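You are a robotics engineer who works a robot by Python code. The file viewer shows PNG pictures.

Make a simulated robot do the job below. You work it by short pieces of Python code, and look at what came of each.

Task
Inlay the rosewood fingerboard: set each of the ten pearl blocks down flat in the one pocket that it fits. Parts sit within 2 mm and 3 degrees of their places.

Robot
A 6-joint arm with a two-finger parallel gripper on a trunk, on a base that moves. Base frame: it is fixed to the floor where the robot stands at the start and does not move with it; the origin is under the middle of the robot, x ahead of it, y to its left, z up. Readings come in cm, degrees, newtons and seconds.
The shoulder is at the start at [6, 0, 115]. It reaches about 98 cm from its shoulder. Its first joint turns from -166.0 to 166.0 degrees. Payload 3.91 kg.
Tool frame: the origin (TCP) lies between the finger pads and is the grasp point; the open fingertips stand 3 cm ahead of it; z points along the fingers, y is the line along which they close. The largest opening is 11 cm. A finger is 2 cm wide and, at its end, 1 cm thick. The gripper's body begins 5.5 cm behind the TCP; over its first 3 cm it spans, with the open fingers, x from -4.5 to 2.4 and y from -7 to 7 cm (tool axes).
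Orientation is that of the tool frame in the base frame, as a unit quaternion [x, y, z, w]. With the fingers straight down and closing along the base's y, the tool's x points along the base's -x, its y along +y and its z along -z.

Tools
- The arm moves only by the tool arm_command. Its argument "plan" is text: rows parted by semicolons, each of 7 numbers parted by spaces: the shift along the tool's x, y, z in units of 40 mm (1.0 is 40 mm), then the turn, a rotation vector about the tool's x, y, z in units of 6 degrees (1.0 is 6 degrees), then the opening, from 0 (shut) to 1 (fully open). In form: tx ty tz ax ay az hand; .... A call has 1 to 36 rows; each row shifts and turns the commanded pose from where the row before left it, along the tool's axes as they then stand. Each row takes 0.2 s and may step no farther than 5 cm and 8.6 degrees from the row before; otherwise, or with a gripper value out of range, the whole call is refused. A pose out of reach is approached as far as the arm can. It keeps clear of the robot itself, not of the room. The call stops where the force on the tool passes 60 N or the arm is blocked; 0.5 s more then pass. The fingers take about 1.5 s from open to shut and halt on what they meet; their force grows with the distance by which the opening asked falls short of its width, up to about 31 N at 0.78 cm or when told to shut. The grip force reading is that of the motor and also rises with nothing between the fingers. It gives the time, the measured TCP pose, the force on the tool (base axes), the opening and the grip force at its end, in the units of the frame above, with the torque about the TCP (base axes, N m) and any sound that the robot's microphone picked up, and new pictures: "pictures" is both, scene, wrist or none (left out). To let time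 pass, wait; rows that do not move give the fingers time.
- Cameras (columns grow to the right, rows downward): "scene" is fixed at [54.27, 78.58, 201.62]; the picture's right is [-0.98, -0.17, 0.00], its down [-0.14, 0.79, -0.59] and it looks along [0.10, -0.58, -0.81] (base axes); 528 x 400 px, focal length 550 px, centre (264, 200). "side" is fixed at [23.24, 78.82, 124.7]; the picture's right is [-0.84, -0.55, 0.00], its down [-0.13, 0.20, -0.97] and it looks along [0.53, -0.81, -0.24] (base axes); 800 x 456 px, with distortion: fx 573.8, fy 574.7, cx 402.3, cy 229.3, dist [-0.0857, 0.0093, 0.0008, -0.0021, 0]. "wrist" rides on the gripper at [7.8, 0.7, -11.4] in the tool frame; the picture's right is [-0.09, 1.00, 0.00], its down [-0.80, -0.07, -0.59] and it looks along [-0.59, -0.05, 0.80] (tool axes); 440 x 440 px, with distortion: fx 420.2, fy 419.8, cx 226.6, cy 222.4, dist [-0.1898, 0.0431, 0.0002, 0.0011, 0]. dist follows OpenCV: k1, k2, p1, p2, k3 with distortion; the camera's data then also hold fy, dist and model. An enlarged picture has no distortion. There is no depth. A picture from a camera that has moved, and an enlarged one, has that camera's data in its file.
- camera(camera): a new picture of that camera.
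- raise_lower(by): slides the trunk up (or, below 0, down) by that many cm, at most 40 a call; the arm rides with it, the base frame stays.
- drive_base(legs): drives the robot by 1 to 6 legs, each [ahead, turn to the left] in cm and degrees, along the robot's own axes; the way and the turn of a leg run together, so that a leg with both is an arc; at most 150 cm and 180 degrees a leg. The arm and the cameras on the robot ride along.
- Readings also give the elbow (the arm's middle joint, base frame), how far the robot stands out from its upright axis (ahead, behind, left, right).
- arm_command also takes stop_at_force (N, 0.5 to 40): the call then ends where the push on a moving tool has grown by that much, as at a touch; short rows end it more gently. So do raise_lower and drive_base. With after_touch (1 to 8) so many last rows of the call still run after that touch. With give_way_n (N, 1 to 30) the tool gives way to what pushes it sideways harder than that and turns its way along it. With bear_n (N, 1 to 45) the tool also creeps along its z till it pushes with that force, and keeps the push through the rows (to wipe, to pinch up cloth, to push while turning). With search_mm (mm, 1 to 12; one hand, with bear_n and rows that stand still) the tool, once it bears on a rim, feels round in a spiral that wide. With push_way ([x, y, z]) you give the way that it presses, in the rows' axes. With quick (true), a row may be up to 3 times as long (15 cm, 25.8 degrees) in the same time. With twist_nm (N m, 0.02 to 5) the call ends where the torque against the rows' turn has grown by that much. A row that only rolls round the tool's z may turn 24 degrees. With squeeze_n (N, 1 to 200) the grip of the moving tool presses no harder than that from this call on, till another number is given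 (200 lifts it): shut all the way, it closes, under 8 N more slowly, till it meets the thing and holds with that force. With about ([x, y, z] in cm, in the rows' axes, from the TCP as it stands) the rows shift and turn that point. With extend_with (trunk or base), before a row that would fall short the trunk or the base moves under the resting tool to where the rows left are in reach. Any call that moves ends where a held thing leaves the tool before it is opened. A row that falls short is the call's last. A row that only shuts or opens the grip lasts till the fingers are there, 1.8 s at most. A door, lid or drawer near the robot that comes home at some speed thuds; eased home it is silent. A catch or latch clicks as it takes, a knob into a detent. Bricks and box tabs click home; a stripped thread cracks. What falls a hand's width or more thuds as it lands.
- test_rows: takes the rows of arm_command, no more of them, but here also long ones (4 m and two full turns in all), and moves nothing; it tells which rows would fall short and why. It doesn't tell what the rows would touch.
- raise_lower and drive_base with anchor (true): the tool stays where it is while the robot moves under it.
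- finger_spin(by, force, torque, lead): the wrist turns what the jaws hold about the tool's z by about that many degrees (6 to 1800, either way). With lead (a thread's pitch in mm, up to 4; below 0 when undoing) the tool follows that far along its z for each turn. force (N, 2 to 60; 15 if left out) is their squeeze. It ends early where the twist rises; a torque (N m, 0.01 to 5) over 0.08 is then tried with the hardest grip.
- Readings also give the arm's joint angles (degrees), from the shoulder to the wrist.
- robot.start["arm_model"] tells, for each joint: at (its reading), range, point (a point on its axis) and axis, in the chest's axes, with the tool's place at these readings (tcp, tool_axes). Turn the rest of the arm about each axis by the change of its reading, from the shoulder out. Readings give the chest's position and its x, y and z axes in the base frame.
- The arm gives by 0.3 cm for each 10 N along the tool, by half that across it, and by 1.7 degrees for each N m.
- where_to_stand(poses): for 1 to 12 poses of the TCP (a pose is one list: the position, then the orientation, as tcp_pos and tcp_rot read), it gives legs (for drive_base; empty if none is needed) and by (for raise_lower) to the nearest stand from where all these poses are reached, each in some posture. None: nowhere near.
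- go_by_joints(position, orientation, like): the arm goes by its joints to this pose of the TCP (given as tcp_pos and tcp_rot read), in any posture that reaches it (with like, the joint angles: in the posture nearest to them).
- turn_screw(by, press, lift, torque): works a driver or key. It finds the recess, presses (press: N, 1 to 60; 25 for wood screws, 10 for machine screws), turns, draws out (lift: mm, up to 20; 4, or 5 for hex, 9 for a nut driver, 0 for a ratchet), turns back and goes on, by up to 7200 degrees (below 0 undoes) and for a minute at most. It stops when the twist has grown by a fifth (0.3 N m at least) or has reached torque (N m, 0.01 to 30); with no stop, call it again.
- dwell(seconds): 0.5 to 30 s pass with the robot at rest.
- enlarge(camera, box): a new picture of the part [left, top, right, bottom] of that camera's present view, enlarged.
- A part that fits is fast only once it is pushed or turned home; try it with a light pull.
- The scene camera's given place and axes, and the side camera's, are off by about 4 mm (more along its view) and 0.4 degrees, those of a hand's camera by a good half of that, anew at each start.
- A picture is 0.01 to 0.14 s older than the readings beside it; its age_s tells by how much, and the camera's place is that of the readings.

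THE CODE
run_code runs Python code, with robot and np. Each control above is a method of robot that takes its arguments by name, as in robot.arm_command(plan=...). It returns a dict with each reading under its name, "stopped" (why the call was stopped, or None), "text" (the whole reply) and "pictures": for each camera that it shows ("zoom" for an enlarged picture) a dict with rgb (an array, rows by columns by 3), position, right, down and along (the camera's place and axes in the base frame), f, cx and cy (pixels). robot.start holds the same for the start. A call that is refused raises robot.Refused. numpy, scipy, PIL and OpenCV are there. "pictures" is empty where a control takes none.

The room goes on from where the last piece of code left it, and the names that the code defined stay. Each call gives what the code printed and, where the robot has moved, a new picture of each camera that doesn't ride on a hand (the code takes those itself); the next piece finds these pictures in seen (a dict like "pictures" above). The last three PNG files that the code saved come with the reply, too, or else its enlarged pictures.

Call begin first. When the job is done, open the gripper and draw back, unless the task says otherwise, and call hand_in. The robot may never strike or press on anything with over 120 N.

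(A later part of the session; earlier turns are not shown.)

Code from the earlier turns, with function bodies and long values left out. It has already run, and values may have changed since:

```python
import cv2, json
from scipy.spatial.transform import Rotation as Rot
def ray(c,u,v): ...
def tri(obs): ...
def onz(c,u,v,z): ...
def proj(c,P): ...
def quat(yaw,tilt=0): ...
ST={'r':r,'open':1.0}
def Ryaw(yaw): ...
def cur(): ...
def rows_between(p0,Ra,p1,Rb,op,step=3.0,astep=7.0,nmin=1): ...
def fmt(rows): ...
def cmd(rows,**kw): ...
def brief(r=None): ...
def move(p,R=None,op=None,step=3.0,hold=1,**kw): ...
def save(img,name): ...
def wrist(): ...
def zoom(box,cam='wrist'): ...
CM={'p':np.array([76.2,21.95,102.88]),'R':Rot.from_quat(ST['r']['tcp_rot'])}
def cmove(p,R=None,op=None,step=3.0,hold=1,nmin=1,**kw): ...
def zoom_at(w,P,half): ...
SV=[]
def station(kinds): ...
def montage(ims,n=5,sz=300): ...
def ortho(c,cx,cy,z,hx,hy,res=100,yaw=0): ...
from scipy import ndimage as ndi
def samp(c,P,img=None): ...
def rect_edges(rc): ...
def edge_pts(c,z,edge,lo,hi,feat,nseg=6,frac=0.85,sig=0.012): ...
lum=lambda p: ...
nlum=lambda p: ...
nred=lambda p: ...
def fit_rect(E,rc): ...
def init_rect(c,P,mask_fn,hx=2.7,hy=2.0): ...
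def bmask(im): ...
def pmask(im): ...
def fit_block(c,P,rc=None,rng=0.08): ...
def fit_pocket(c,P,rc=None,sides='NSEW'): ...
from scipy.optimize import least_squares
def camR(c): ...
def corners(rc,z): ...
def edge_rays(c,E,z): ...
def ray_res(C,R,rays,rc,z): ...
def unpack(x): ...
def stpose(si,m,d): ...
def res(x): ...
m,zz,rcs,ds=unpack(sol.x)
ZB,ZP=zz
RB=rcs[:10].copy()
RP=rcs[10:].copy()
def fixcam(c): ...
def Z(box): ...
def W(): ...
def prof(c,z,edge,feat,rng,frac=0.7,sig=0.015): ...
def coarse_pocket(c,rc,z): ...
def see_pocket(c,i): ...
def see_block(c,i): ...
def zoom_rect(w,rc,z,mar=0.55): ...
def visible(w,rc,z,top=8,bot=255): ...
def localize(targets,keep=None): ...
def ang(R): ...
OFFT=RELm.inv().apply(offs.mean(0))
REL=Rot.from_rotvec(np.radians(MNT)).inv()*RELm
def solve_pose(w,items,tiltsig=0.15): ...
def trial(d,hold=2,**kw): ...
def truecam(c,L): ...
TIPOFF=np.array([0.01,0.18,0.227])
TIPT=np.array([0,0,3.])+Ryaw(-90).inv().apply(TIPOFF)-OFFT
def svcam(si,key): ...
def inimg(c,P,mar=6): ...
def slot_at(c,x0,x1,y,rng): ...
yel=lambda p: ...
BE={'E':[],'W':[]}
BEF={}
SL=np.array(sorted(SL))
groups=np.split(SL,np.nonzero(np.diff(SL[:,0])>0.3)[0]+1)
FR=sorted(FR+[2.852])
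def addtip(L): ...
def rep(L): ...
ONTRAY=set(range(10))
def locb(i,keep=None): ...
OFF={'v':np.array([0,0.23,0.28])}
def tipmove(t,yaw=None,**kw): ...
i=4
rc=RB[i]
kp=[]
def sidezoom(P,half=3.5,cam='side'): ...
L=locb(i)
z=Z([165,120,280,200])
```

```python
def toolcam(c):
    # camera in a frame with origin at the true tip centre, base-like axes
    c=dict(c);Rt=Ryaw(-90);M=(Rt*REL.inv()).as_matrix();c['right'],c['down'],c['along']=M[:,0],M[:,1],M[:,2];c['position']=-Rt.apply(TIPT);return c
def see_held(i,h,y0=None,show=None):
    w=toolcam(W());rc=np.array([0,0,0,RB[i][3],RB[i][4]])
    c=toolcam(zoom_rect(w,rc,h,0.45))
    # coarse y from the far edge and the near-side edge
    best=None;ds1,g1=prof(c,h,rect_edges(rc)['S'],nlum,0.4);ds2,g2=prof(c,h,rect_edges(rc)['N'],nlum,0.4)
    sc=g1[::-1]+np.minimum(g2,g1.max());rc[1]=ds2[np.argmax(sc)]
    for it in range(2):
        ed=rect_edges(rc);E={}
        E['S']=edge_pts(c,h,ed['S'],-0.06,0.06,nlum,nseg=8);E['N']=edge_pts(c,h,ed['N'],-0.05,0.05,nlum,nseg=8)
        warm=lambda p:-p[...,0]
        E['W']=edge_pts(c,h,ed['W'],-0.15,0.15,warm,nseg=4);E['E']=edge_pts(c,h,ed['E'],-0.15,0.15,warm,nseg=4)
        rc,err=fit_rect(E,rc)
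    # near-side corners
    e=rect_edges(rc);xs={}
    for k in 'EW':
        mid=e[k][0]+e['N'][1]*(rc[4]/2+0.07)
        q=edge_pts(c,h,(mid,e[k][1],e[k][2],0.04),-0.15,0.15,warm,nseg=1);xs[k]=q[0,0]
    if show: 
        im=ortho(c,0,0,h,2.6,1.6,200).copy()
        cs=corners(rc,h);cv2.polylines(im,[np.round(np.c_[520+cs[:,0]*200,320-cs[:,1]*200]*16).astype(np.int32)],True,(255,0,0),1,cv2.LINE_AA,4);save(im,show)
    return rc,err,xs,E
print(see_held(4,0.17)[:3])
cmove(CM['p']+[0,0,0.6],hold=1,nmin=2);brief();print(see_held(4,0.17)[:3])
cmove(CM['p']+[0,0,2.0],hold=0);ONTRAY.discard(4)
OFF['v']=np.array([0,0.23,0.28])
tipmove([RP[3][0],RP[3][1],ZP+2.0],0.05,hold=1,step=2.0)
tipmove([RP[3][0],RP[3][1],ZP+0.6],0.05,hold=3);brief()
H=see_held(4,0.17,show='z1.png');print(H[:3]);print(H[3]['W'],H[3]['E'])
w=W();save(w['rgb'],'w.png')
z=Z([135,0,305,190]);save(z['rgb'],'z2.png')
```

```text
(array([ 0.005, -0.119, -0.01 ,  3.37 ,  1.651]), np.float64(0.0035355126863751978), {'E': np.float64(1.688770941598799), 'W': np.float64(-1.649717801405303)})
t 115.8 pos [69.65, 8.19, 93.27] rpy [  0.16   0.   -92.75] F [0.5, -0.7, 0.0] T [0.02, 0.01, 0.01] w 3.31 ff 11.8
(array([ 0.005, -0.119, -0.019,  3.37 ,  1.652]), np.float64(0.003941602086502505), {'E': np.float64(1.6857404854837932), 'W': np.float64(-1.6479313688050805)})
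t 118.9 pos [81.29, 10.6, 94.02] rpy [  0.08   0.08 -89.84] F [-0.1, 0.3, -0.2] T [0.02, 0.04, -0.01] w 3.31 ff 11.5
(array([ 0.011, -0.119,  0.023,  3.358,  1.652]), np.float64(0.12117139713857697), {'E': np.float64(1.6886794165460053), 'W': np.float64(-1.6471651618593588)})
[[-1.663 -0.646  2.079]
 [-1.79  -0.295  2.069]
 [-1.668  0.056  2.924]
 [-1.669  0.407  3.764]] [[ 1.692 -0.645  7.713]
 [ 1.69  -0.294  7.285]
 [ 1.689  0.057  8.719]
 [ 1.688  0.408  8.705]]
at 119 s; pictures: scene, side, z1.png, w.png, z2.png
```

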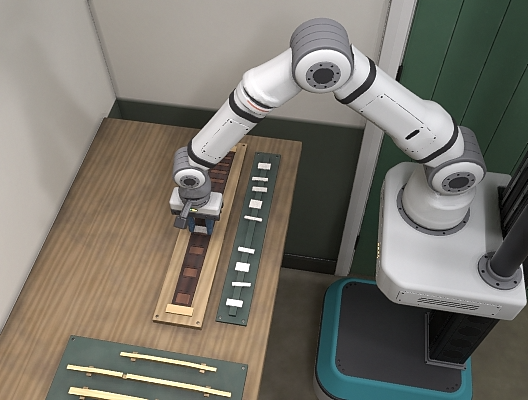

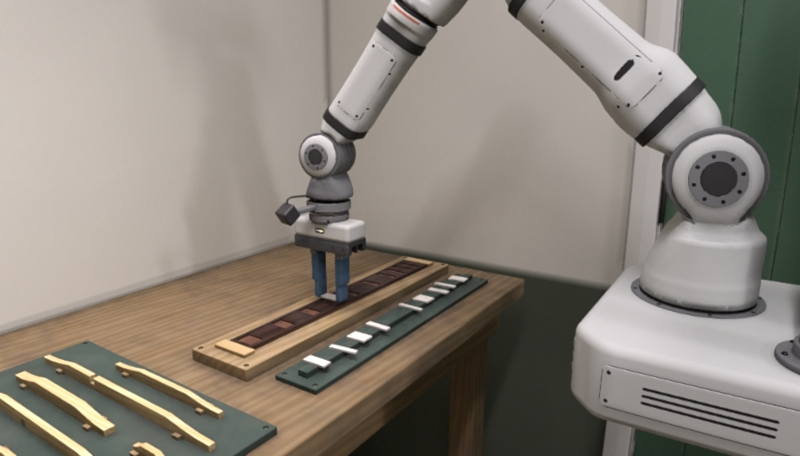

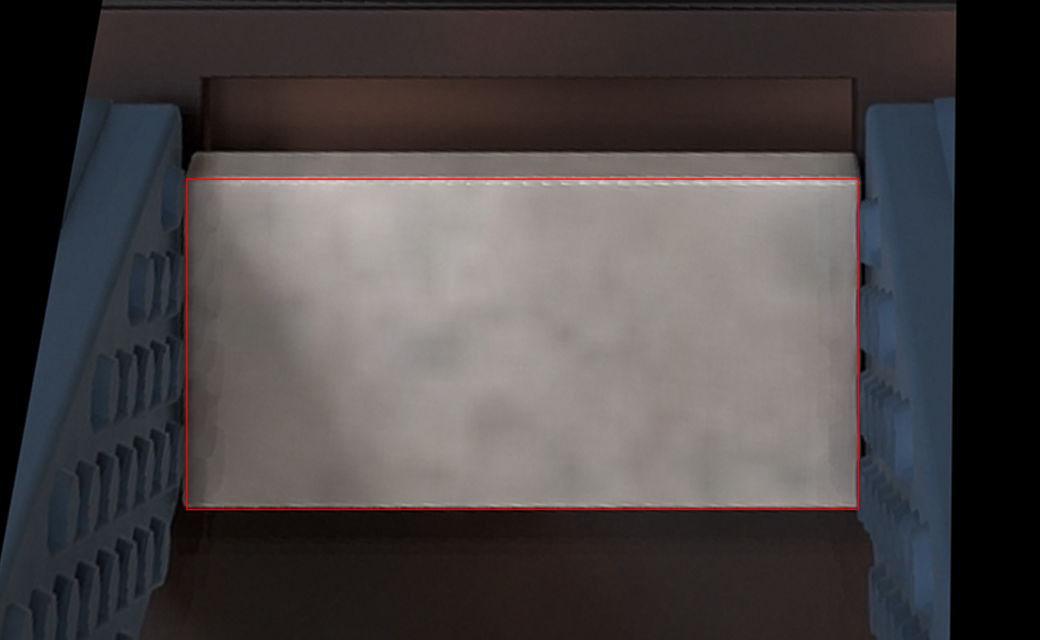

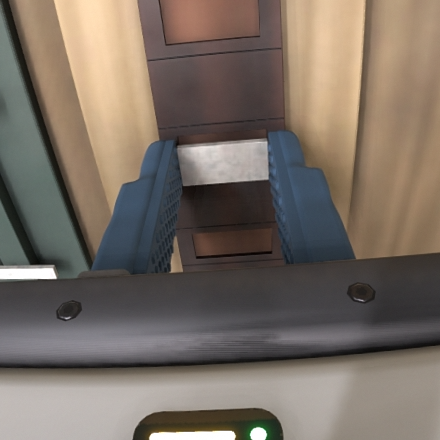

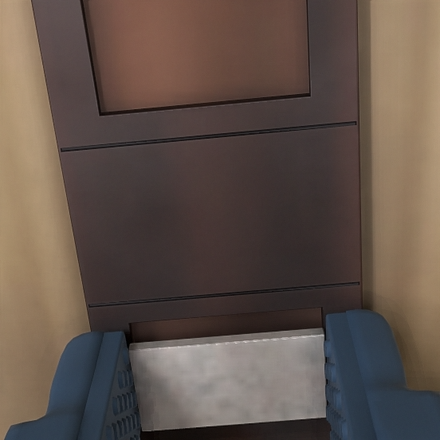

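```python
def to_ray(c,XY,z):
    uv=proj(c,np.c_[XY,np.full(len(XY),z)]);return np.c_[(uv[:,0]-c['cx'])/c['f'],(uv[:,1]-c['cy'])/c['f'],np.ones(len(uv))]
def locboard(heldW=0.0,heldy=0.0,show=None,guess=None):
    w=W();cs=[Z([130,0,310,180]),Z([165,165,290,262])]
    Rc=camR(w);Rt=Rc*REL
    C0=0.5*(w['position']+np.array(ST['r']['tcp_pos'])+Rt.apply(OFFT))+np.array([0,0.03,0.03]) if guess is None else guess
    L=dict(C=C0,Rc=Rc,R=Rt);addtip(L)
    for it,rng in enumerate((0.3,0.08,0.04)):
        obs=[];t=L['t'];C=L['C']
        def shadow(y,z): return C[1]+(y-C[1])*(C[2]-ZP)/(C[2]-z)
        yN=shadow(t[1]+max(1.05,heldW/2+heldy+0.05),t[2]-0.15)+0.05; yS=shadow(t[1]+heldy-heldW/2,t[2]+0.25)-0.25
        for ci,c0 in enumerate(cs):
            c=truecam(c0,L)
            if it==0 and ci==1: continue
            cand=[]
            for y in FR:
                if ci==0 and y>yN+rng*0.5: segs=[(-1.9,-1),(-1,0),(0,1),(1,1.9)]
                elif ci==1 and y<yS: segs=[(-0.9,0),(0,0.9)]
                else: continue
                for a,b in segs:
                    q=slot_at(c,81.315+a,81.315+b,y,rng)
                    if q and q[1]>0.02: cand.append(([81.315+(a+b)/2,q[0]],[0,1.],y,q[1],q[0]-y))
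            if it==0 and cand:
                dd=np.array([k[4] for k in cand]);wt=np.array([k[3] for k in cand])
                b=dd[np.argmax([wt[np.abs(dd-d)<0.07].sum() for d in dd])];cand=[k for k in cand if abs(k[4]-b)<0.1]
            for k in cand: obs.append((to_ray(c,np.array([k[0]]),ZP)[0],k[1],k[2],0.004))
            if ci==0:
                for yy in np.arange(yN+0.7,min(yN+7,30.0),0.5):
                    for nm,sg in(('E',1),('W',-1)):
                        if it==0 and nm=='E': continue
                        xe=np.polyval(BEF[nm],yy);Pq=np.array([[xe+d,yy+e,ZP] for d in(-rng-.04,rng+.04) for e in(-.25,.25)])
                        if not inimg(c,Pq,2).all(): continue
                        tv=np.array([BEF[nm][0],1.]);tv/=np.linalg.norm(tv);n=np.array([tv[1],-tv[0]])*sg
                        E=edge_pts(c,ZP,(np.array([xe,yy]),n,tv,0.25),-rng,rng,lambda p:np.log(p[...,1]+5),nseg=1)
                        if E[0,2]>0.02: obs.append((to_ray(c,E[:,:2],ZP)[0],n,n@np.array([xe,yy]),0.004))
        rays=np.array([o[0] for o in obs]);ns=np.array([o[1] for o in obs]);cc=np.array([o[2] for o in obs]);sg=np.array([o[3] for o in obs])
        def f(d):
            R=(Rot.from_rotvec(np.radians(d[3:]))*Rc).as_matrix();Cc=C0+d[:3];D=rays@R.T;P=Cc+D*((ZP-Cc[2])/D[:,2])[:,None]
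            return np.concatenate([d/np.array([.3,.3,.15,.12,.12,.2]),((P[:,:2]*ns).sum(1)-cc)/sg])
        s=least_squares(f,np.zeros(6),loss='soft_l1');d=s.x;Rn=Rot.from_rotvec(np.radians(d[3:]))*Rc
        L=dict(C=C0+d[:3],Rc=Rn,R=Rn*REL,err=float(np.sqrt(np.mean(s.fun[6:]**2))),n=(int((ns[:,1]==1).sum()),int((ns[:,0]>0.9).sum()),int((ns[:,0]<-0.9).sum())),w=w,cs=cs,res=s.fun[6:]);addtip(L)
    return L
def held_world(L,hrc,h):
    Rr=L['R']*Ryaw(-90).inv();p=L['t']+Rr.apply([hrc[0],hrc[1],h-0.29]);return p,L['yaw']+hrc[2]
def showfit(L,j,hrc,h,name='z1.png'):
    c=truecam(zoom_rect(truecam(L['w'],L),RP[j],ZP,0.6),L);im=ortho(c,RP[j][0],RP[j][1],ZP,2.7,1.7,200)
    im=np.clip(im*1.5,0,255).astype(np.uint8).copy();cs=corners(RP[j],ZP)-[RP[j][0],RP[j][1],0]
    for q in cs: cv2.drawMarker(im,(int(round(540+q[0]*200)),int(round(340-q[1]*200))),(0,255,0),cv2.MARKER_CROSS,14,1)
    save(im,name)
j=3;h=0.17;hrc=np.array([0.012,-0.119,0.0])
L=locboard(RB[4][4],hrc[1]);rep(L);print(L['res'].round(1));p,yw=held_world(L,hrc,h);print(p-[RP[j][0],RP[j][1],ZP],yw)
showfit(L,j,hrc,h)
```

```text
cmd [81.312 10.557 93.971] tip [81.302 10.783 91.26 ] off [-0.01   0.226  0.289] ang [ 0.21 -0.05  0.14] err 0.36 (12, 8, 9) F [0.13, 0.1, -0.31] T [0.02, 0.04, -0.01] w 3.31 11.5
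[-0.9 -0.6 -0.5 -0.   0.5  0.5  0.5  0.4 -0.5 -0.4 -0.4 -0.3 -0.3 -0.2 -0.3 -0.1  0.   0.  -0.1  0.1  0.3 -0.   0.2 -0.  -0.  -0.1  0.4 -0.4 -0. ]
[ 0.002 -0.122  0.488] 0.14036452508112301
at 119 s; pictures: z1.png
```

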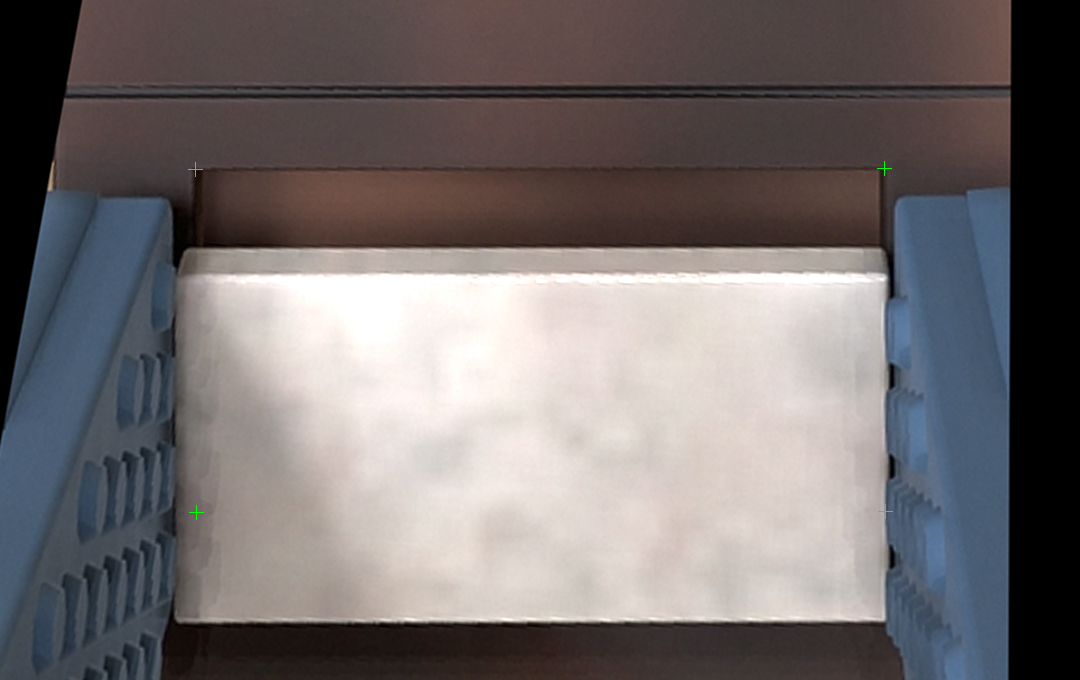

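```python
rng_=np.random.default_rng(0)
def state(j,i,hrc,h,quiet=False):
    L=locboard(RB[i][4],hrc[1]);p,yw=held_world(L,hrc,h);e=p-[RP[j][0],RP[j][1],ZP];F=np.array(ST['r'].get('mean force',ST['r']['contact_force']))
    if not quiet: print('  cmd',CM['p'],'blk err',e,'yaw %.2f'%(yw-0.05),'tip above %.3f'%(L['t'][2]-ZP),'tilt',ang(L['R'])[:2].round(2),'fit %.2f'%L['err'],L['n'],'F',F,'w',ST['r']['grip_width'])
    return L,e,yw-0.05,F
def servo(j,i,hrc,h,zt,tol=0.02,n=12):
    for it in range(n):
        L,e,yw,F=state(j,i,hrc,h);d=e-[0,0,zt]
        if abs(d[0])<tol and abs(d[1])<tol and abs(d[2])<0.06 and abs(yw)<0.15: break
        g=1.0 if it<2 else 0.6
        a=ang(CM['R']);tl=ang(L['R'])[:2]
        a[2]-=yw*0.8 if abs(yw)>0.08 else 0
        if it>=2: a[0]=np.clip(a[0]+rng_.uniform(-0.08,0.08)-0.3*tl[0],-0.5,0.5)
        cmove(CM['p']-g*d,Rot.from_rotvec(a,degrees=True)*Ryaw(-90),hold=3)
    return L,e,yw,F
L,e,yw,F=servo(3,4,hrc,h,0.12)
for k in range(5):
    cmove(CM['p']+[0,0,-0.08],hold=3);L,e,yw,F=state(3,4,hrc,h)
    if F[2]>2.5: break
showfit(L,3,hrc,h);save(sidezoom([RP[3][0],RP[3][1],ZP+0.2],2.5),'z2.png')
```

```text
cmd [81.312 10.557 93.971] blk err [ 0.002 -0.122  0.488] yaw 0.09 tip above 0.609 tilt [ 0.21 -0.05] fit 0.36 (12, 8, 9) F [ 0.13  0.1  -0.31] w 3.31
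  cmd [81.31  10.679 93.603] blk err [-0.009  0.02   0.127] yaw 0.10 tip above 0.248 tilt [ 0.23 -0.09] fit 0.30 (9, 8, 8) F [ 0.19 -0.09  0.17] w 3.31
  cmd [81.31  10.679 93.523] blk err [0.006 0.02  0.102] yaw 0.10 tip above 0.223 tilt [ 0.23 -0.1 ] fit 0.30 (9, 8, 8) F [ 0.17 -0.02  0.25] w 3.31
  cmd [81.31  10.679 93.443] blk err [0.044 0.027 0.047] yaw 0.10 tip above 0.167 tilt [ 0.23 -0.08] fit 0.22 (6, 8, 8) F [-0.16  0.31  0.02] w 3.31
  cmd [81.31  10.679 93.363] blk err [ 0.054  0.028 -0.065] yaw 0.10 tip above 0.056 tilt [ 0.22 -0.04] fit 0.23 (8, 8, 8) F [ 0.11 -0.26  0.66] w 3.31
  cmd [81.31  10.679 93.283] blk err [ 0.054  0.028 -0.065] yaw 0.10 tip above 0.056 tilt [ 0.23 -0.04] fit 0.23 (8, 8, 8) F [-0.22  0.03  0.61] w 3.31
  cmd [81.31  10.679 93.203] blk err [ 0.051  0.023 -0.079] yaw 0.11 tip above 0.042 tilt [ 0.22 -0.06] fit 0.22 (8, 8, 8) F [-0.49 -0.45  2.99] w 3.31
at 124 s; pictures: scene, side, z1.png, z2.png
```

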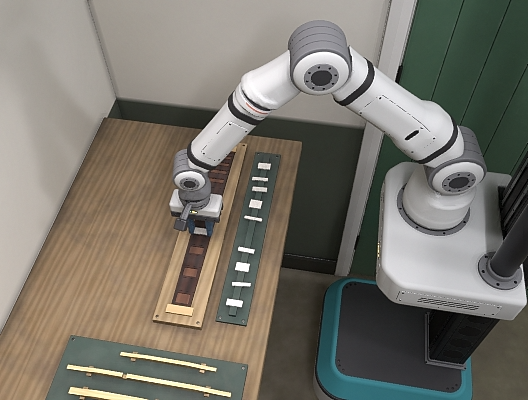

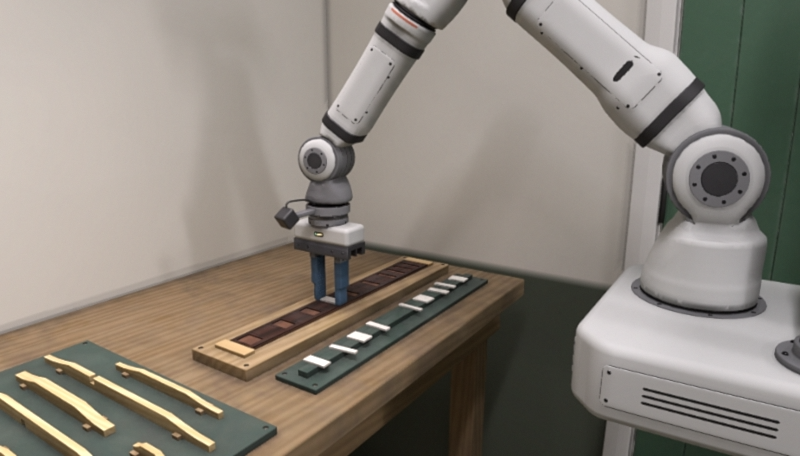

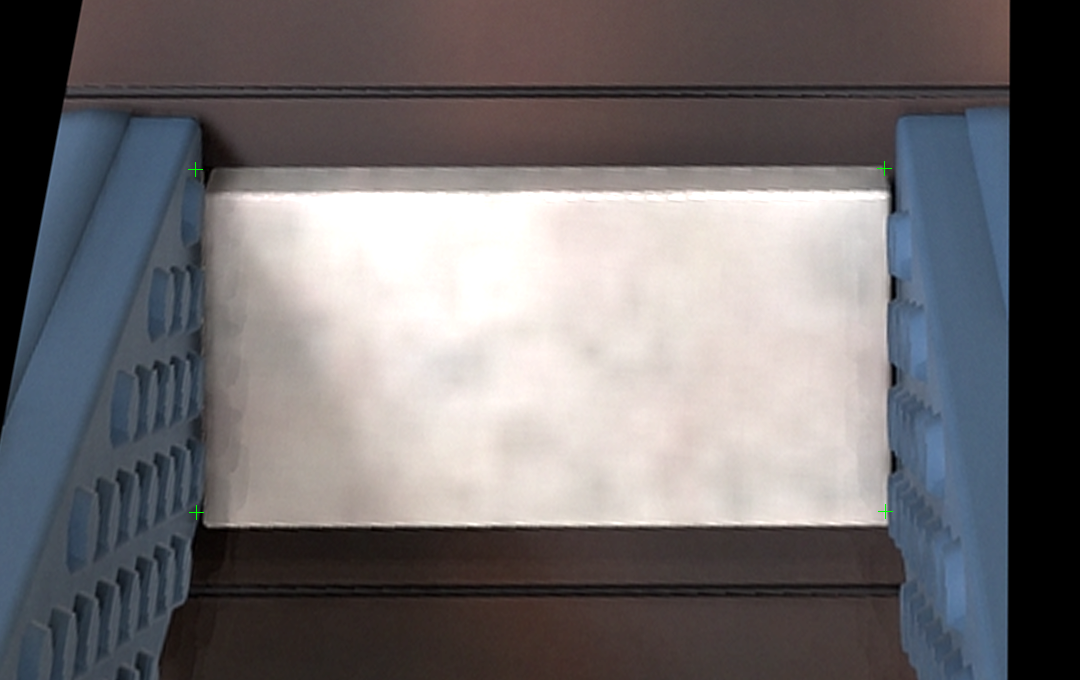

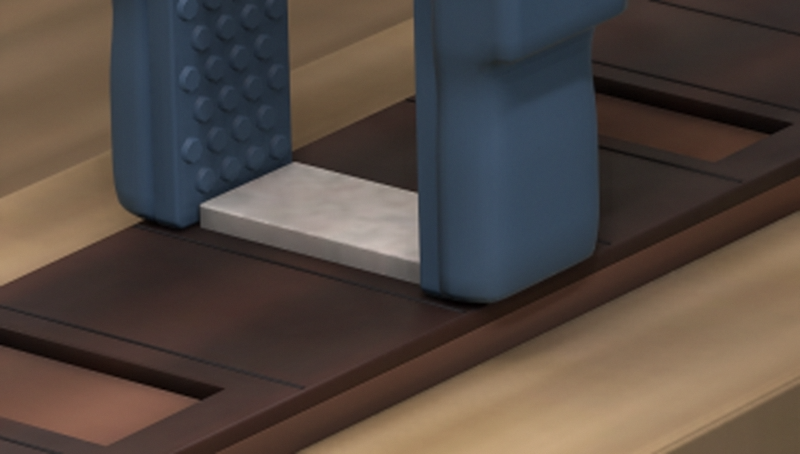

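```python
TH=0.265
def held_world(L,hrc,h):
    Rr=L['R']*Ryaw(-90).inv();p=L['t']+Rr.apply([hrc[0],hrc[1],h-TH]);return p,L['yaw']+hrc[2]
h=0.21;H=see_held(4,h);print(H[:3]);hrc=np.array([0.012,H[0][1],0.0])
cmove(CM['p']+[-0.05,-0.04,0.2],hold=3)
L,e,yw,F=servo(3,4,hrc,h,0.04,tol=0.018)
for k in range(5):
    cmove(CM['p']+[0,0,-0.07],hold=3);L,e,yw,F=state(3,4,hrc,h)
    if F[2]>2.0: break
showfit(L,3,hrc,h);save(sidezoom([RP[3][0],RP[3][1],ZP+0.2],2.5),'z2.png')
```

```text
(array([ 0.013, -0.107,  0.024,  3.346,  1.646]), np.float64(0.12331035391167217), {'E': np.float64(1.682253957790095), 'W': np.float64(-1.6424793537929196)})
  cmd [81.26  10.639 93.403] blk err [-0.067  0.012  0.048] yaw 0.10 tip above 0.104 tilt [ 0.23 -0.11] fit 0.22 (6, 8, 8) F [-0.3  -0.1  -0.02] w 3.31
  cmd [81.326 10.627 93.395] blk err [0.007 0.028 0.03 ] yaw 0.10 tip above 0.086 tilt [ 0.23 -0.06] fit 0.20 (8, 8, 8) F [ 0.09  0.01 -0.02] w 3.31
  cmd [81.319 10.599 93.404] blk err [ 0.067 -0.063  0.078] yaw -0.41 tip above 0.133 tilt [ 0.2 -0. ] fit 0.35 (10, 8, 8) F [-0.01  0.03  0.38] w 3.31
  cmd [81.279 10.637 93.382] blk err [-0.005 -0.055 -0.018] yaw 0.09 tip above 0.037 tilt [0.21 0.  ] fit 0.37 (10, 8, 8) F [-0.27  0.3   0.41] w 3.31
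  cmd [81.282 10.67  93.417] blk err [-0.002  0.051  0.055] yaw 0.10 tip above 0.111 tilt [ 0.23 -0.  ] fit 0.22 (8, 8, 8) F [ 0.19  0.11 -0.04] w 3.31
  cmd [81.283 10.639 93.407] blk err [-0.068 -0.07   0.031] yaw 0.09 tip above 0.086 tilt [ 0.21 -0.1 ] fit 0.36 (9, 8, 8) F [-0.04 -0.33 -0.22] w 3.31
  cmd [81.324 10.681 93.413] blk err [-0.06   0.045  0.002] yaw 0.11 tip above 0.057 tilt [ 0.23 -0.08] fit 0.22 (8, 8, 8) F [-0.35 -0.07  0.13] w 3.31
  cmd [81.361 10.654 93.436] blk err [ 0.072 -0.031  0.071] yaw -0.41 tip above 0.126 tilt [-0.28 -0.07] fit 0.35 (10, 8, 8) F [-0.01 -0.44  0.02] w 3.31
  cmd [81.317 10.672 93.417] blk err [ 0.096 -0.035  0.044] yaw 0.10 tip above 0.099 tilt [ 0.21 -0.07] fit 0.33 (10, 8, 8) F [-0.08 -0.04  0.11] w 3.31
  cmd [81.26  10.693 93.415] blk err [-0.003  0.057  0.02 ] yaw 0.10 tip above 0.075 tilt [ 0.22 -0.03] fit 0.22 (8, 8, 8) F [ 0.13 -0.02 -0.09] w 3.31
  cmd [81.262 10.659 93.427] blk err [-0.002  0.055  0.017] yaw 0.10 tip above 0.072 tilt [ 0.22 -0.03] fit 0.23 (8, 8, 8) F [ 0.12 -0.16 -0.18] w 3.31
  cmd [81.263 10.626 93.441] blk err [-0.043 -0.09   0.059] yaw -0.15 tip above 0.114 tilt [-0.02 -0.02] fit 0.35 (10, 8, 8) F [ 0.01  0.09 -0.14] w 3.31
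  cmd [81.289 10.68  93.36 ] blk err [-0.03  -0.026  0.021] yaw -0.16 tip above 0.075 tilt [-0.03 -0.06] fit 0.35 (10, 8, 8) F [ 0.   -0.07 -0.28] w 3.31
  cmd [81.289 10.68  93.29 ] blk err [-0.019 -0.023 -0.035] yaw -0.16 tip above 0.020 tilt [0.03 0.01] fit 0.20 (8, 8, 8) F [-0.33 -0.11  2.32] w 3.31
at 138 s; pictures: scene, side, z1.png, z2.png
```

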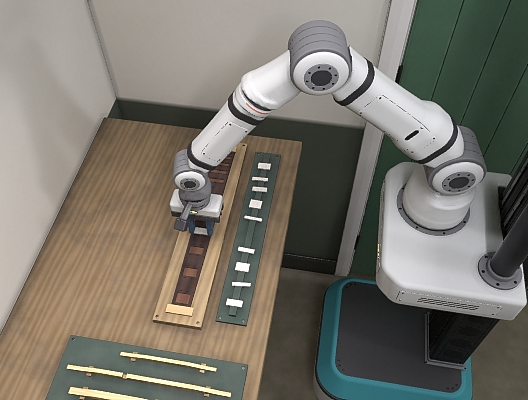

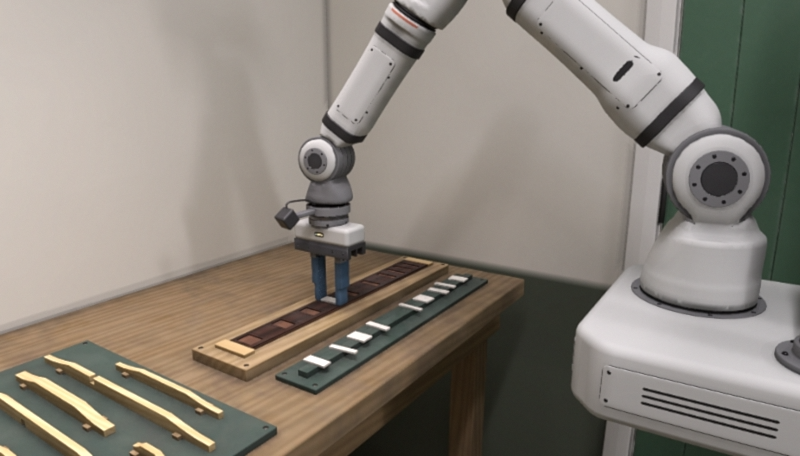

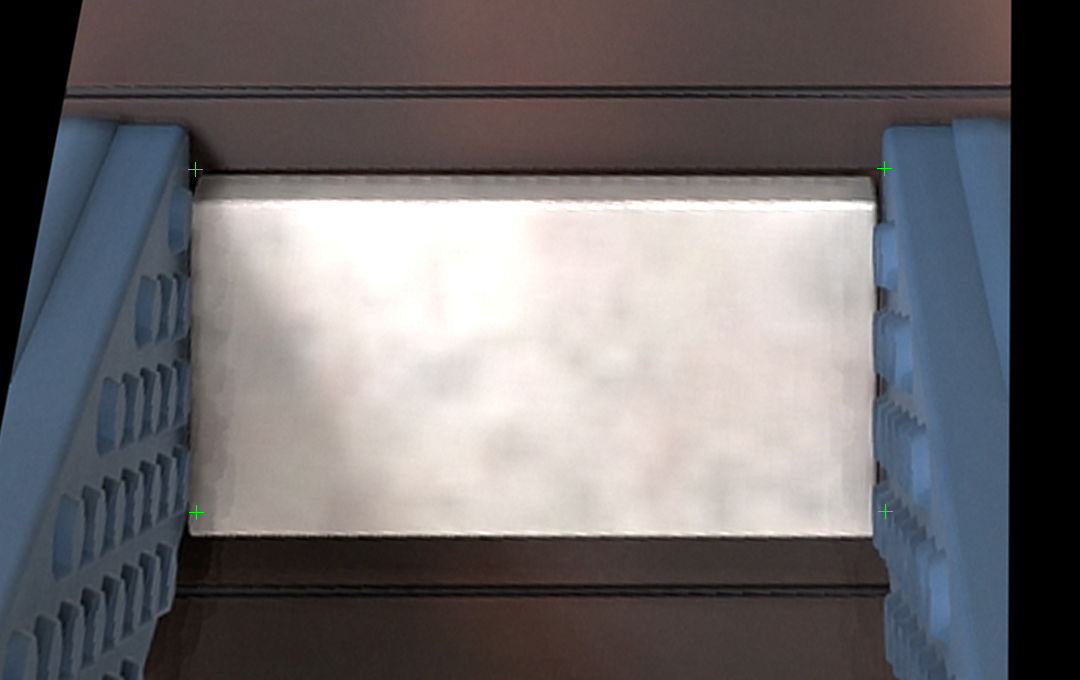

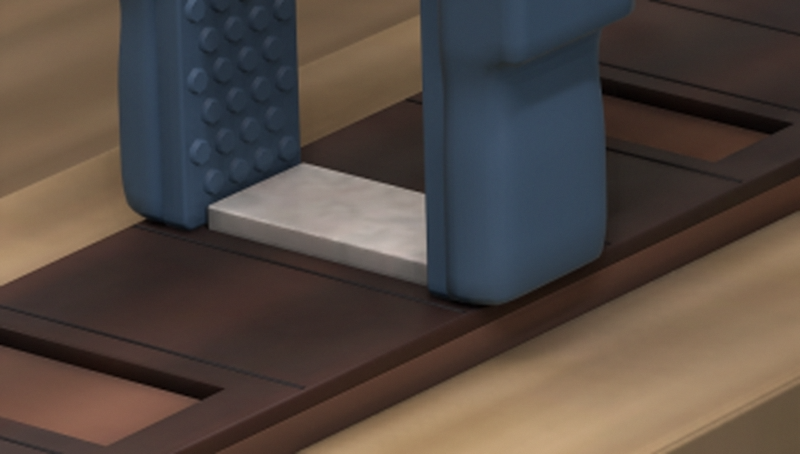

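```python
ST['open']=(RB[4][3]+0.6)/11
r=cmd([[0,0,0,0,0,0,ST['open']]]*5);brief();print(r['text'].split('\n')[-1])
cmove(CM['p']+[0,0,1.2],hold=3);brief()
L=locboard(RB[4][4],0);rep(L);showfit(L,3,hrc,h);save(sidezoom([RP[3][0],RP[3][1],ZP+0.2],2.5),'z2.png')
```

```text
t 139.4 pos [81.34, 10.72, 93.43] rpy [ -0.08  -0.08 -90.16] F [-0.2, -0.5, 1.1] T [0.02, 0.0, -0.01] w 3.99 ff 0.3
chest axes: [[1.0, -0.0001, -0.0001], [0.0001, 1.0, 0.0], [0.0001, 0.0, 1.0]]
t 140.3 pos [81.3, 10.67, 94.6] rpy [ -0.08  -0.08 -90.16] F [0.2, -0.9, -0.2] T [0.02, 0.03, 0.0] w 3.99 ff 0.0
  cmd [81.289 10.68  94.49 ] tip [81.226 10.865 91.792] off [-0.063  0.185  0.302] ang [ 0.   -0.03 -0.1 ] err 0.28 (11, 8, 9) F [-0.13, -0.08, 0.18] T [0.02, 0.03, 0.0] w 3.99 0.0
at 140 s; pictures: scene, side, z1.png, z2.png
```

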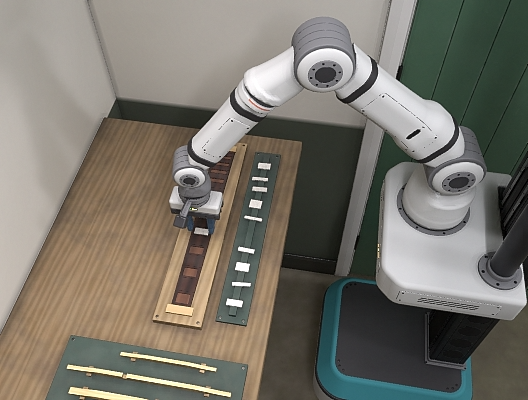

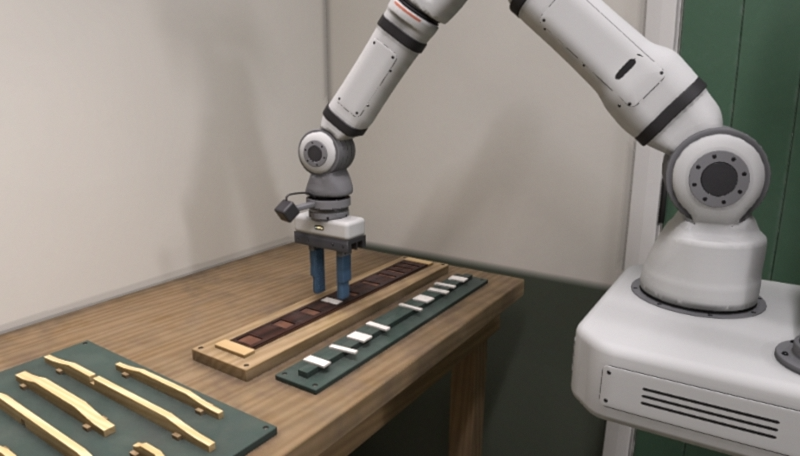

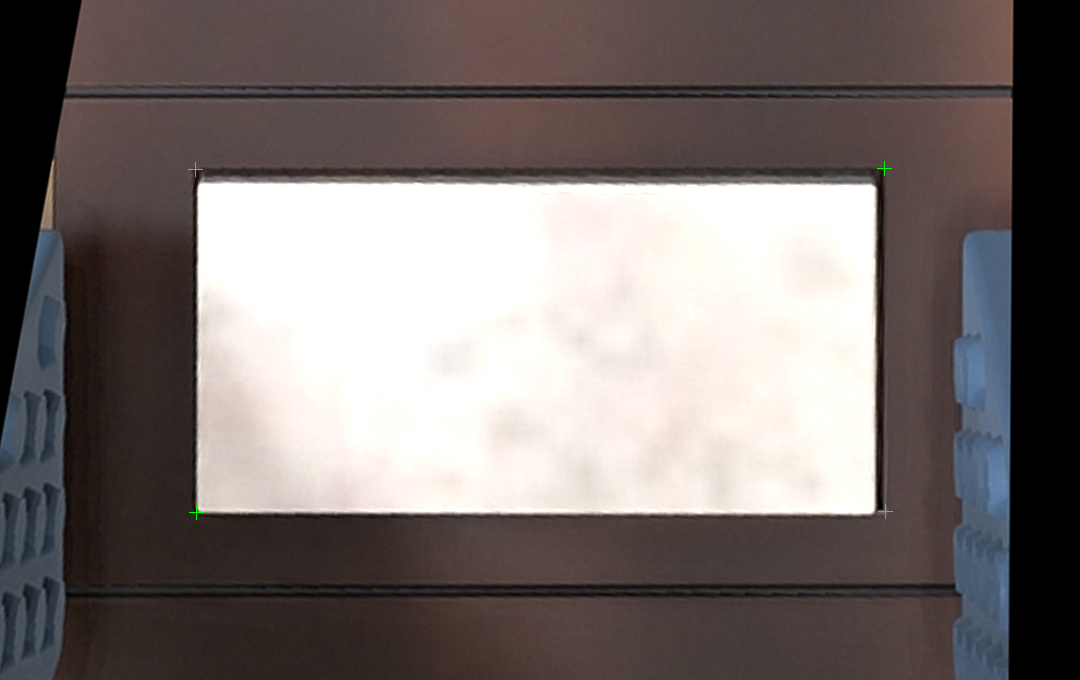

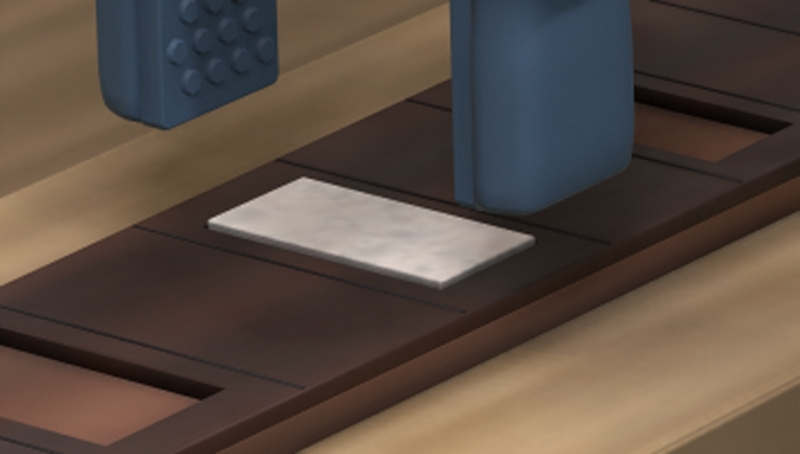

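```python
def slot_at(c,x0,x1,y,rng):
    ys=np.arange(y-rng-0.1,y+rng+0.1,0.004);xs=np.linspace(x0,x1,30)
    X,Y=np.meshgrid(xs,ys);P=np.stack([X,Y,np.full(X.shape,ZP)],-1)
    if not inimg(c,P[[0,0,-1,-1],[0,-1,0,-1]]).all(): return None
    pr=np.log(samp(c,P).mean(1).mean(-1)+5);g=ndi.gaussian_filter1d(pr,2,order=1);ps=ndi.gaussian_filter1d(pr,3)
    hw=7;sc=np.full(len(g),-9.);sc[hw:-hw]=g[2*hw:]-g[:-2*hw]
    sym=np.ones(len(g));sym[18:-18]=np.abs(ps[36:]-ps[:-36])
    s2=sc.copy();s2[(np.abs(ys-y)>rng)|(sym>0.2)]=-9
    k=int(np.argmax(s2))
    if s2[k]<=0: return None
    den=sc[k-1]-2*sc[k]+sc[k+1];dk=np.clip(0.5*(sc[k-1]-sc[k+1])/den,-1,1) if den<0 else 0
    return ys[k]+dk*0.004,min(g[k+hw],-g[k-hw])
OFFB=np.array([-0.06,0.25,0.38]);OFFP=np.array([-0.01,0.21,0.29])
PAIR={6:0,2:1,9:2,4:3,0:4,7:5,3:6,8:7,1:8,5:9}
def travel(t,yaw,op=None,zs=ZP+2.2):
    p=CM['p'].copy();zc=zs+3-OFF['v'][2]
    if p[2]<zc-0.3: cmove([p[0],p[1],zc],hold=0,step=1.2)
    tipmove([t[0],t[1],zs],yaw,op=op,hold=1,step=2.5)
    tipmove(t,yaw,hold=3,step=1.0)
def pick(i,ht=0.145):
    rc=RB[i];OFF['v']=OFFB.copy()
    travel([rc[0],rc[1],ZB+0.5],rc[2],op=(rc[3]+0.8)/11)
    L=locb(i);rep(L);assert L['n']>0 and L['err']<2.5
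    tg=np.array([rc[0],rc[1],ZB-ht])
    for it in range(14):
        d=L['t']-tg;yw=L['yaw']-rc[2]
        if it>0 and abs(d[0])<0.08 and abs(d[1])<0.09 and abs(d[2])<0.025 and abs(yw)<0.6: break
        a=ang(CM['R']);a[2]-=yw*0.7 if abs(yw)>0.35 else 0
        g=np.array([1,1,1.]) if it==0 else np.array([0.6*(abs(d[0])>0.04),0.6*(abs(d[1])>0.06),0.7])
        cmove(CM['p']-g*d,Rot.from_rotvec(a,degrees=True)*Ryaw(-90),hold=3)
        L=addtip(localize([('b',i)]));rep(L);assert L['n']>0
    else: raise RuntimeError('no convergence')
    h=ZB-L['t'][2]
    ST['open']=(rc[3]-0.35)/11
    cmd([[0,0,0,0,0,0,ST['open']]]*6,squeeze_n=12);brief()
    H0=see_held(i,h)
    cmove(CM['p']+[0,0,0.7],hold=2,nmin=2);brief()
    H=see_held(i,h,show='held.png');print('h',h,H0[:3],H[:3]);ONTRAY.discard(i)
    return h,H
h,H=pick(0)
save(sidezoom([RB[0][0],RB[0][1],ZB+0.9],2.5),'z2.png')
```

```text
cmd [69.85  27.402 93.342] tip [69.864 27.682 90.77 ] off [0.014 0.28  0.428] ang [ 0.54  0.02 -0.15] err 0.31 1 F [-0.24, -0.08, -0.11] T [-0.01, 0.0, 0.01] w 4.34 0.0
  cmd [69.776 27.372 92.649] tip [69.833 27.681 90.086] off [0.057 0.31  0.437] ang [ 0.67  0.07 -0.16] err 0.25 1 F [0.11, -0.07, -0.19] T [-0.02, 0.0, -0.04] w 4.34 0.1
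t 147.6 pos [69.93, 27.4, 92.72] rpy [ -0.     0.32 -90.08] F [0.2, 0.0, 0.7] T [-0.01, -0.01, -0.02] w 3.48 ff 10.9
t 148.5 pos [69.72, 27.38, 93.42] rpy [  0.08   0.24 -90.08] F [-0.3, -0.5, 0.1] T [0.02, -0.01, 0.01] w 3.48 ff 10.7
h 0.13658606747556234 (array([ 0.009, -0.059,  0.064,  3.532,  1.478]), np.float64(0.0029760041767677116), {'E': np.float64(1.7726620701034306), 'W': np.float64(-1.7319149115896981)}) (array([ 0.009, -0.059,  0.053,  3.532,  1.479]), np.float64(0.005172142303318907), {'E': np.float64(1.773542069747259), 'W': np.float64(-1.7302824841737199)})
at 149 s; pictures: scene, side, held.png, z2.png
```

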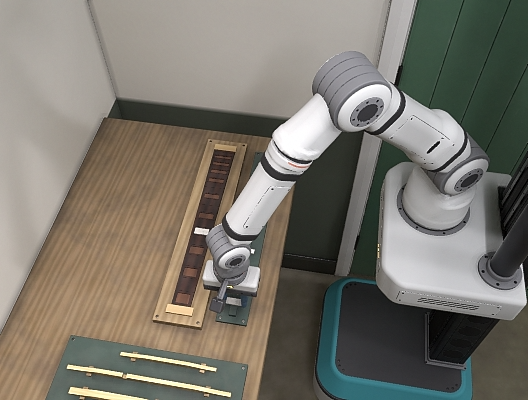

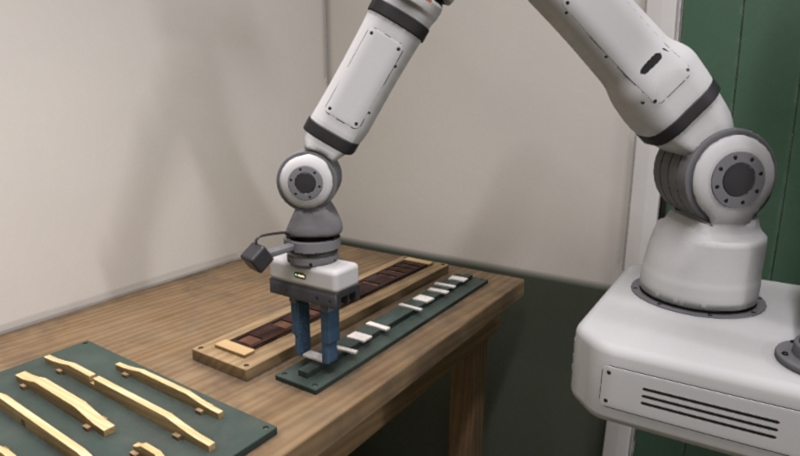

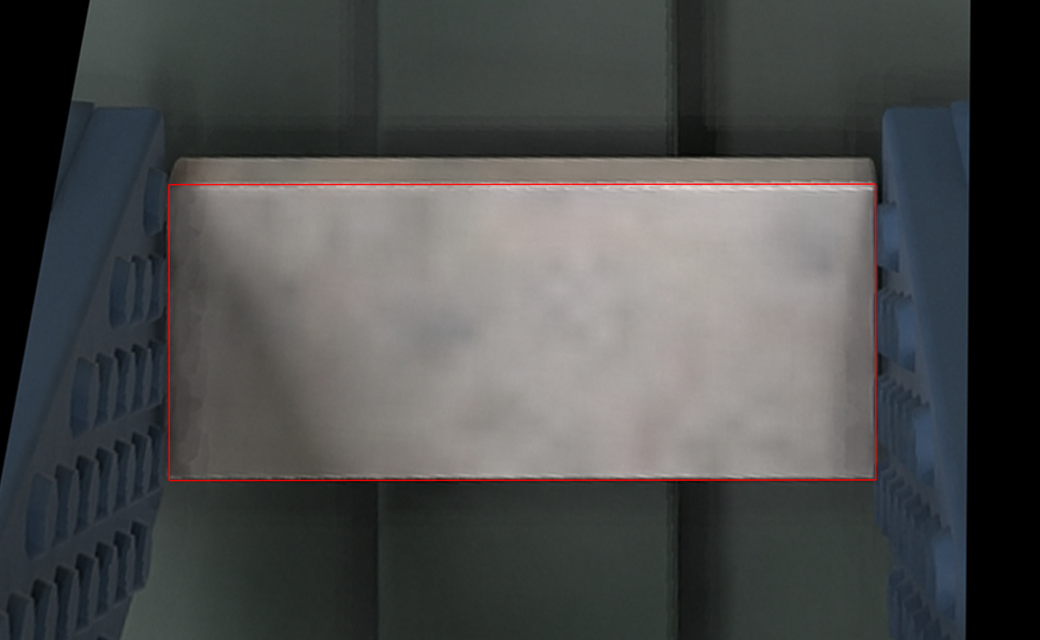

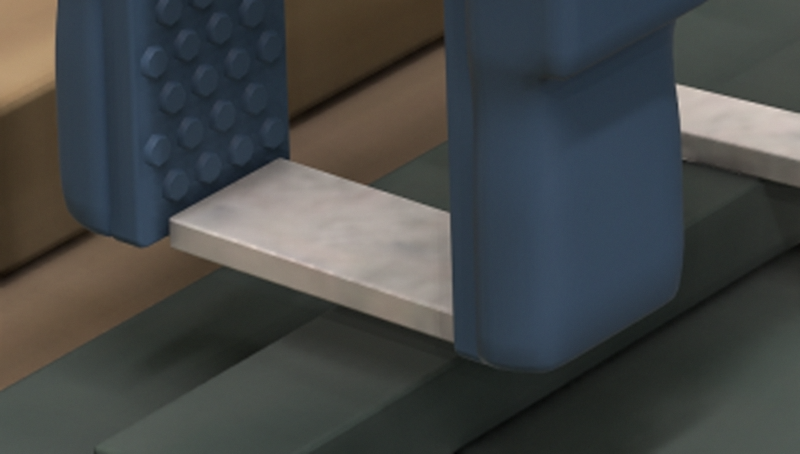

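```python
def state(j,i,hrc,h,quiet=False):
    L=locboard(RB[i][4],hrc[1]);p,yw=held_world(L,hrc,h);e=p-[RP[j][0],RP[j][1],ZP];F=np.array(ST['r'].get('mean force',ST['r']['contact_force']))
    if not quiet: print('  cmd',CM['p'],'err',e,'yaw %.2f'%(yw-0.05),'tip %.3f'%(L['t'][2]-ZP),'tilt',ang(L['R'])[:2].round(2),'fit %.2f'%L['err'],L['n'],'F',F,'w',ST['r']['grip_width'])
    assert L['err']<2.0 and L['n'][0]>=3 and L['n'][2]>=2,'poor localisation'
    assert np.abs(L['t'][:2]-CM['p'][:2]-OFFP[:2]).max()<0.3,'odd pose'
    assert np.linalg.norm(F)<14,'force'
    return L,e,yw-0.05,F
def insert(i,h,H):
    j=PAIR[i];hrc=np.array([0.011,H[0][1],np.clip(H[0][2],-0.5,0.5)]);OFF['v']=OFFP.copy();pr=TH-h
    travel([RP[j][0]-hrc[0],RP[j][1]-hrc[1],ZP+pr+0.4],0.05-hrc[2])
    H2=see_held(i,h);print('held now',H2[0]);assert abs(H2[0][1]-hrc[1])<0.03
    for it in range(8):
        L,e,yw,F=state(j,i,hrc,h);d=e-[0,0,0.09]
        if it>0 and abs(d[0])<0.045 and abs(d[1])<0.035 and abs(d[2])<0.07 and abs(yw)<0.22: break
        a=ang(CM['R']);a[2]-=yw*0.6 if abs(yw)>0.15 else 0
        g=np.ones(3) if it==0 else np.array([0.5*(abs(d[0])>0.03),0.5*(abs(d[1])>0.02),0.5*(abs(d[2])>0.05)])
        cmove(CM['p']-g*d,Rot.from_rotvec(a,degrees=True)*Ryaw(-90),hold=3)
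    return finish(i,h,hrc,(L,e,yw,F))
def finish(i,h,hrc,s=None,n=25):
    j=PAIR[i];pr=TH-h;L,e,yw,F=s or state(j,i,hrc,h)
    for it in range(n):
        tip=L['t'][2]-ZP;isin=e[2]<-0.055
        if isin and (tip<0.04 or F[2]>2.0): print('IN');return True,hrc
        d=np.zeros(3);a=ang(CM['R'])
        if F[2]<1.3: d[2]=-0.07
        elif F[2]>4.5: d[2]=0.06
        if not isin and (e[2]<0.03):
            d[:2]=-np.clip(e[:2]*0.9,-0.04,0.04)*(np.abs(e[:2])>0.012)
            if abs(yw)>0.2: a[2]-=np.clip(yw,-0.15,0.15)
            if not d.any(): d[:2]=rng_.uniform(-0.04,0.04,2)
        cmove(CM['p']+d,Rot.from_rotvec(a,degrees=True)*Ryaw(-90),hold=4);L,e,yw,F=state(j,i,hrc,h)
    return False,hrc
def release(i,name='z'):
    j=PAIR[i];ST['open']=(RB[i][3]+0.6)/11
    cmd([[0,0,0,0,0,0,ST['open']]]*5);brief()
    cmove(CM['p']+[0,0,1.2],hold=3,nmin=2)
    L=locboard(RB[i][4],0);showfit(L,j,None,None,name+'1.png');save(sidezoom([RP[j][0],RP[j][1],ZP+0.2],2.5),name+'2.png')
ok,hrc=insert(0,h,H)
if ok: release(0)
```

```text
held now [ 0.012 -0.059  0.099  3.527  1.477]
  cmd [81.31   5.921 93.889] err [-0.052 -0.032  0.374] yaw -0.12 tip 0.503 tilt [0.35 0.11] fit 0.28 (12, 8, 9) F [ 0.11 -0.1  -0.12] w 3.48
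  cmd [81.362  5.953 93.605] err [-0.039 -0.026  0.144] yaw -0.10 tip 0.272 tilt [ 0.35 -0.01] fit 0.26 (12, 8, 9) F [-0.11 -0.09  0.08] w 3.48
  cmd [81.362  5.953 93.535] err [-0.025 -0.025  0.118] yaw -0.10 tip 0.247 tilt [ 0.36 -0.01] fit 0.20 (8, 8, 9) F [-0.05  0.14 -0.18] w 3.48
  cmd [81.362  5.953 93.465] err [ 0.006 -0.018  0.055] yaw -0.11 tip 0.184 tilt [0.37 0.09] fit 0.17 (8, 8, 8) F [-0.06 -0.08 -0.08] w 3.48
  cmd [81.362  5.953 93.395] err [ 0.038 -0.011 -0.008] yaw -0.11 tip 0.121 tilt [0.35 0.11] fit 0.19 (8, 8, 8) F [ 0.03  0.12 -0.21] w 3.48
  cmd [81.328  5.953 93.325] err [ 0.043 -0.009 -0.093] yaw -0.09 tip 0.036 tilt [0.36 0.01] fit 0.17 (8, 8, 8) F [-0.45 -0.23  1.08] w 3.48
IN
t 159.6 pos [81.24, 5.89, 93.49] rpy [  0.08   0.24 -90.08] F [0.1, -0.2, 0.5] T [-0.03, -0.01, 0.03] w 4.21 ff 0.1
at 161 s; pictures: scene, side, z1.png, z2.png
```

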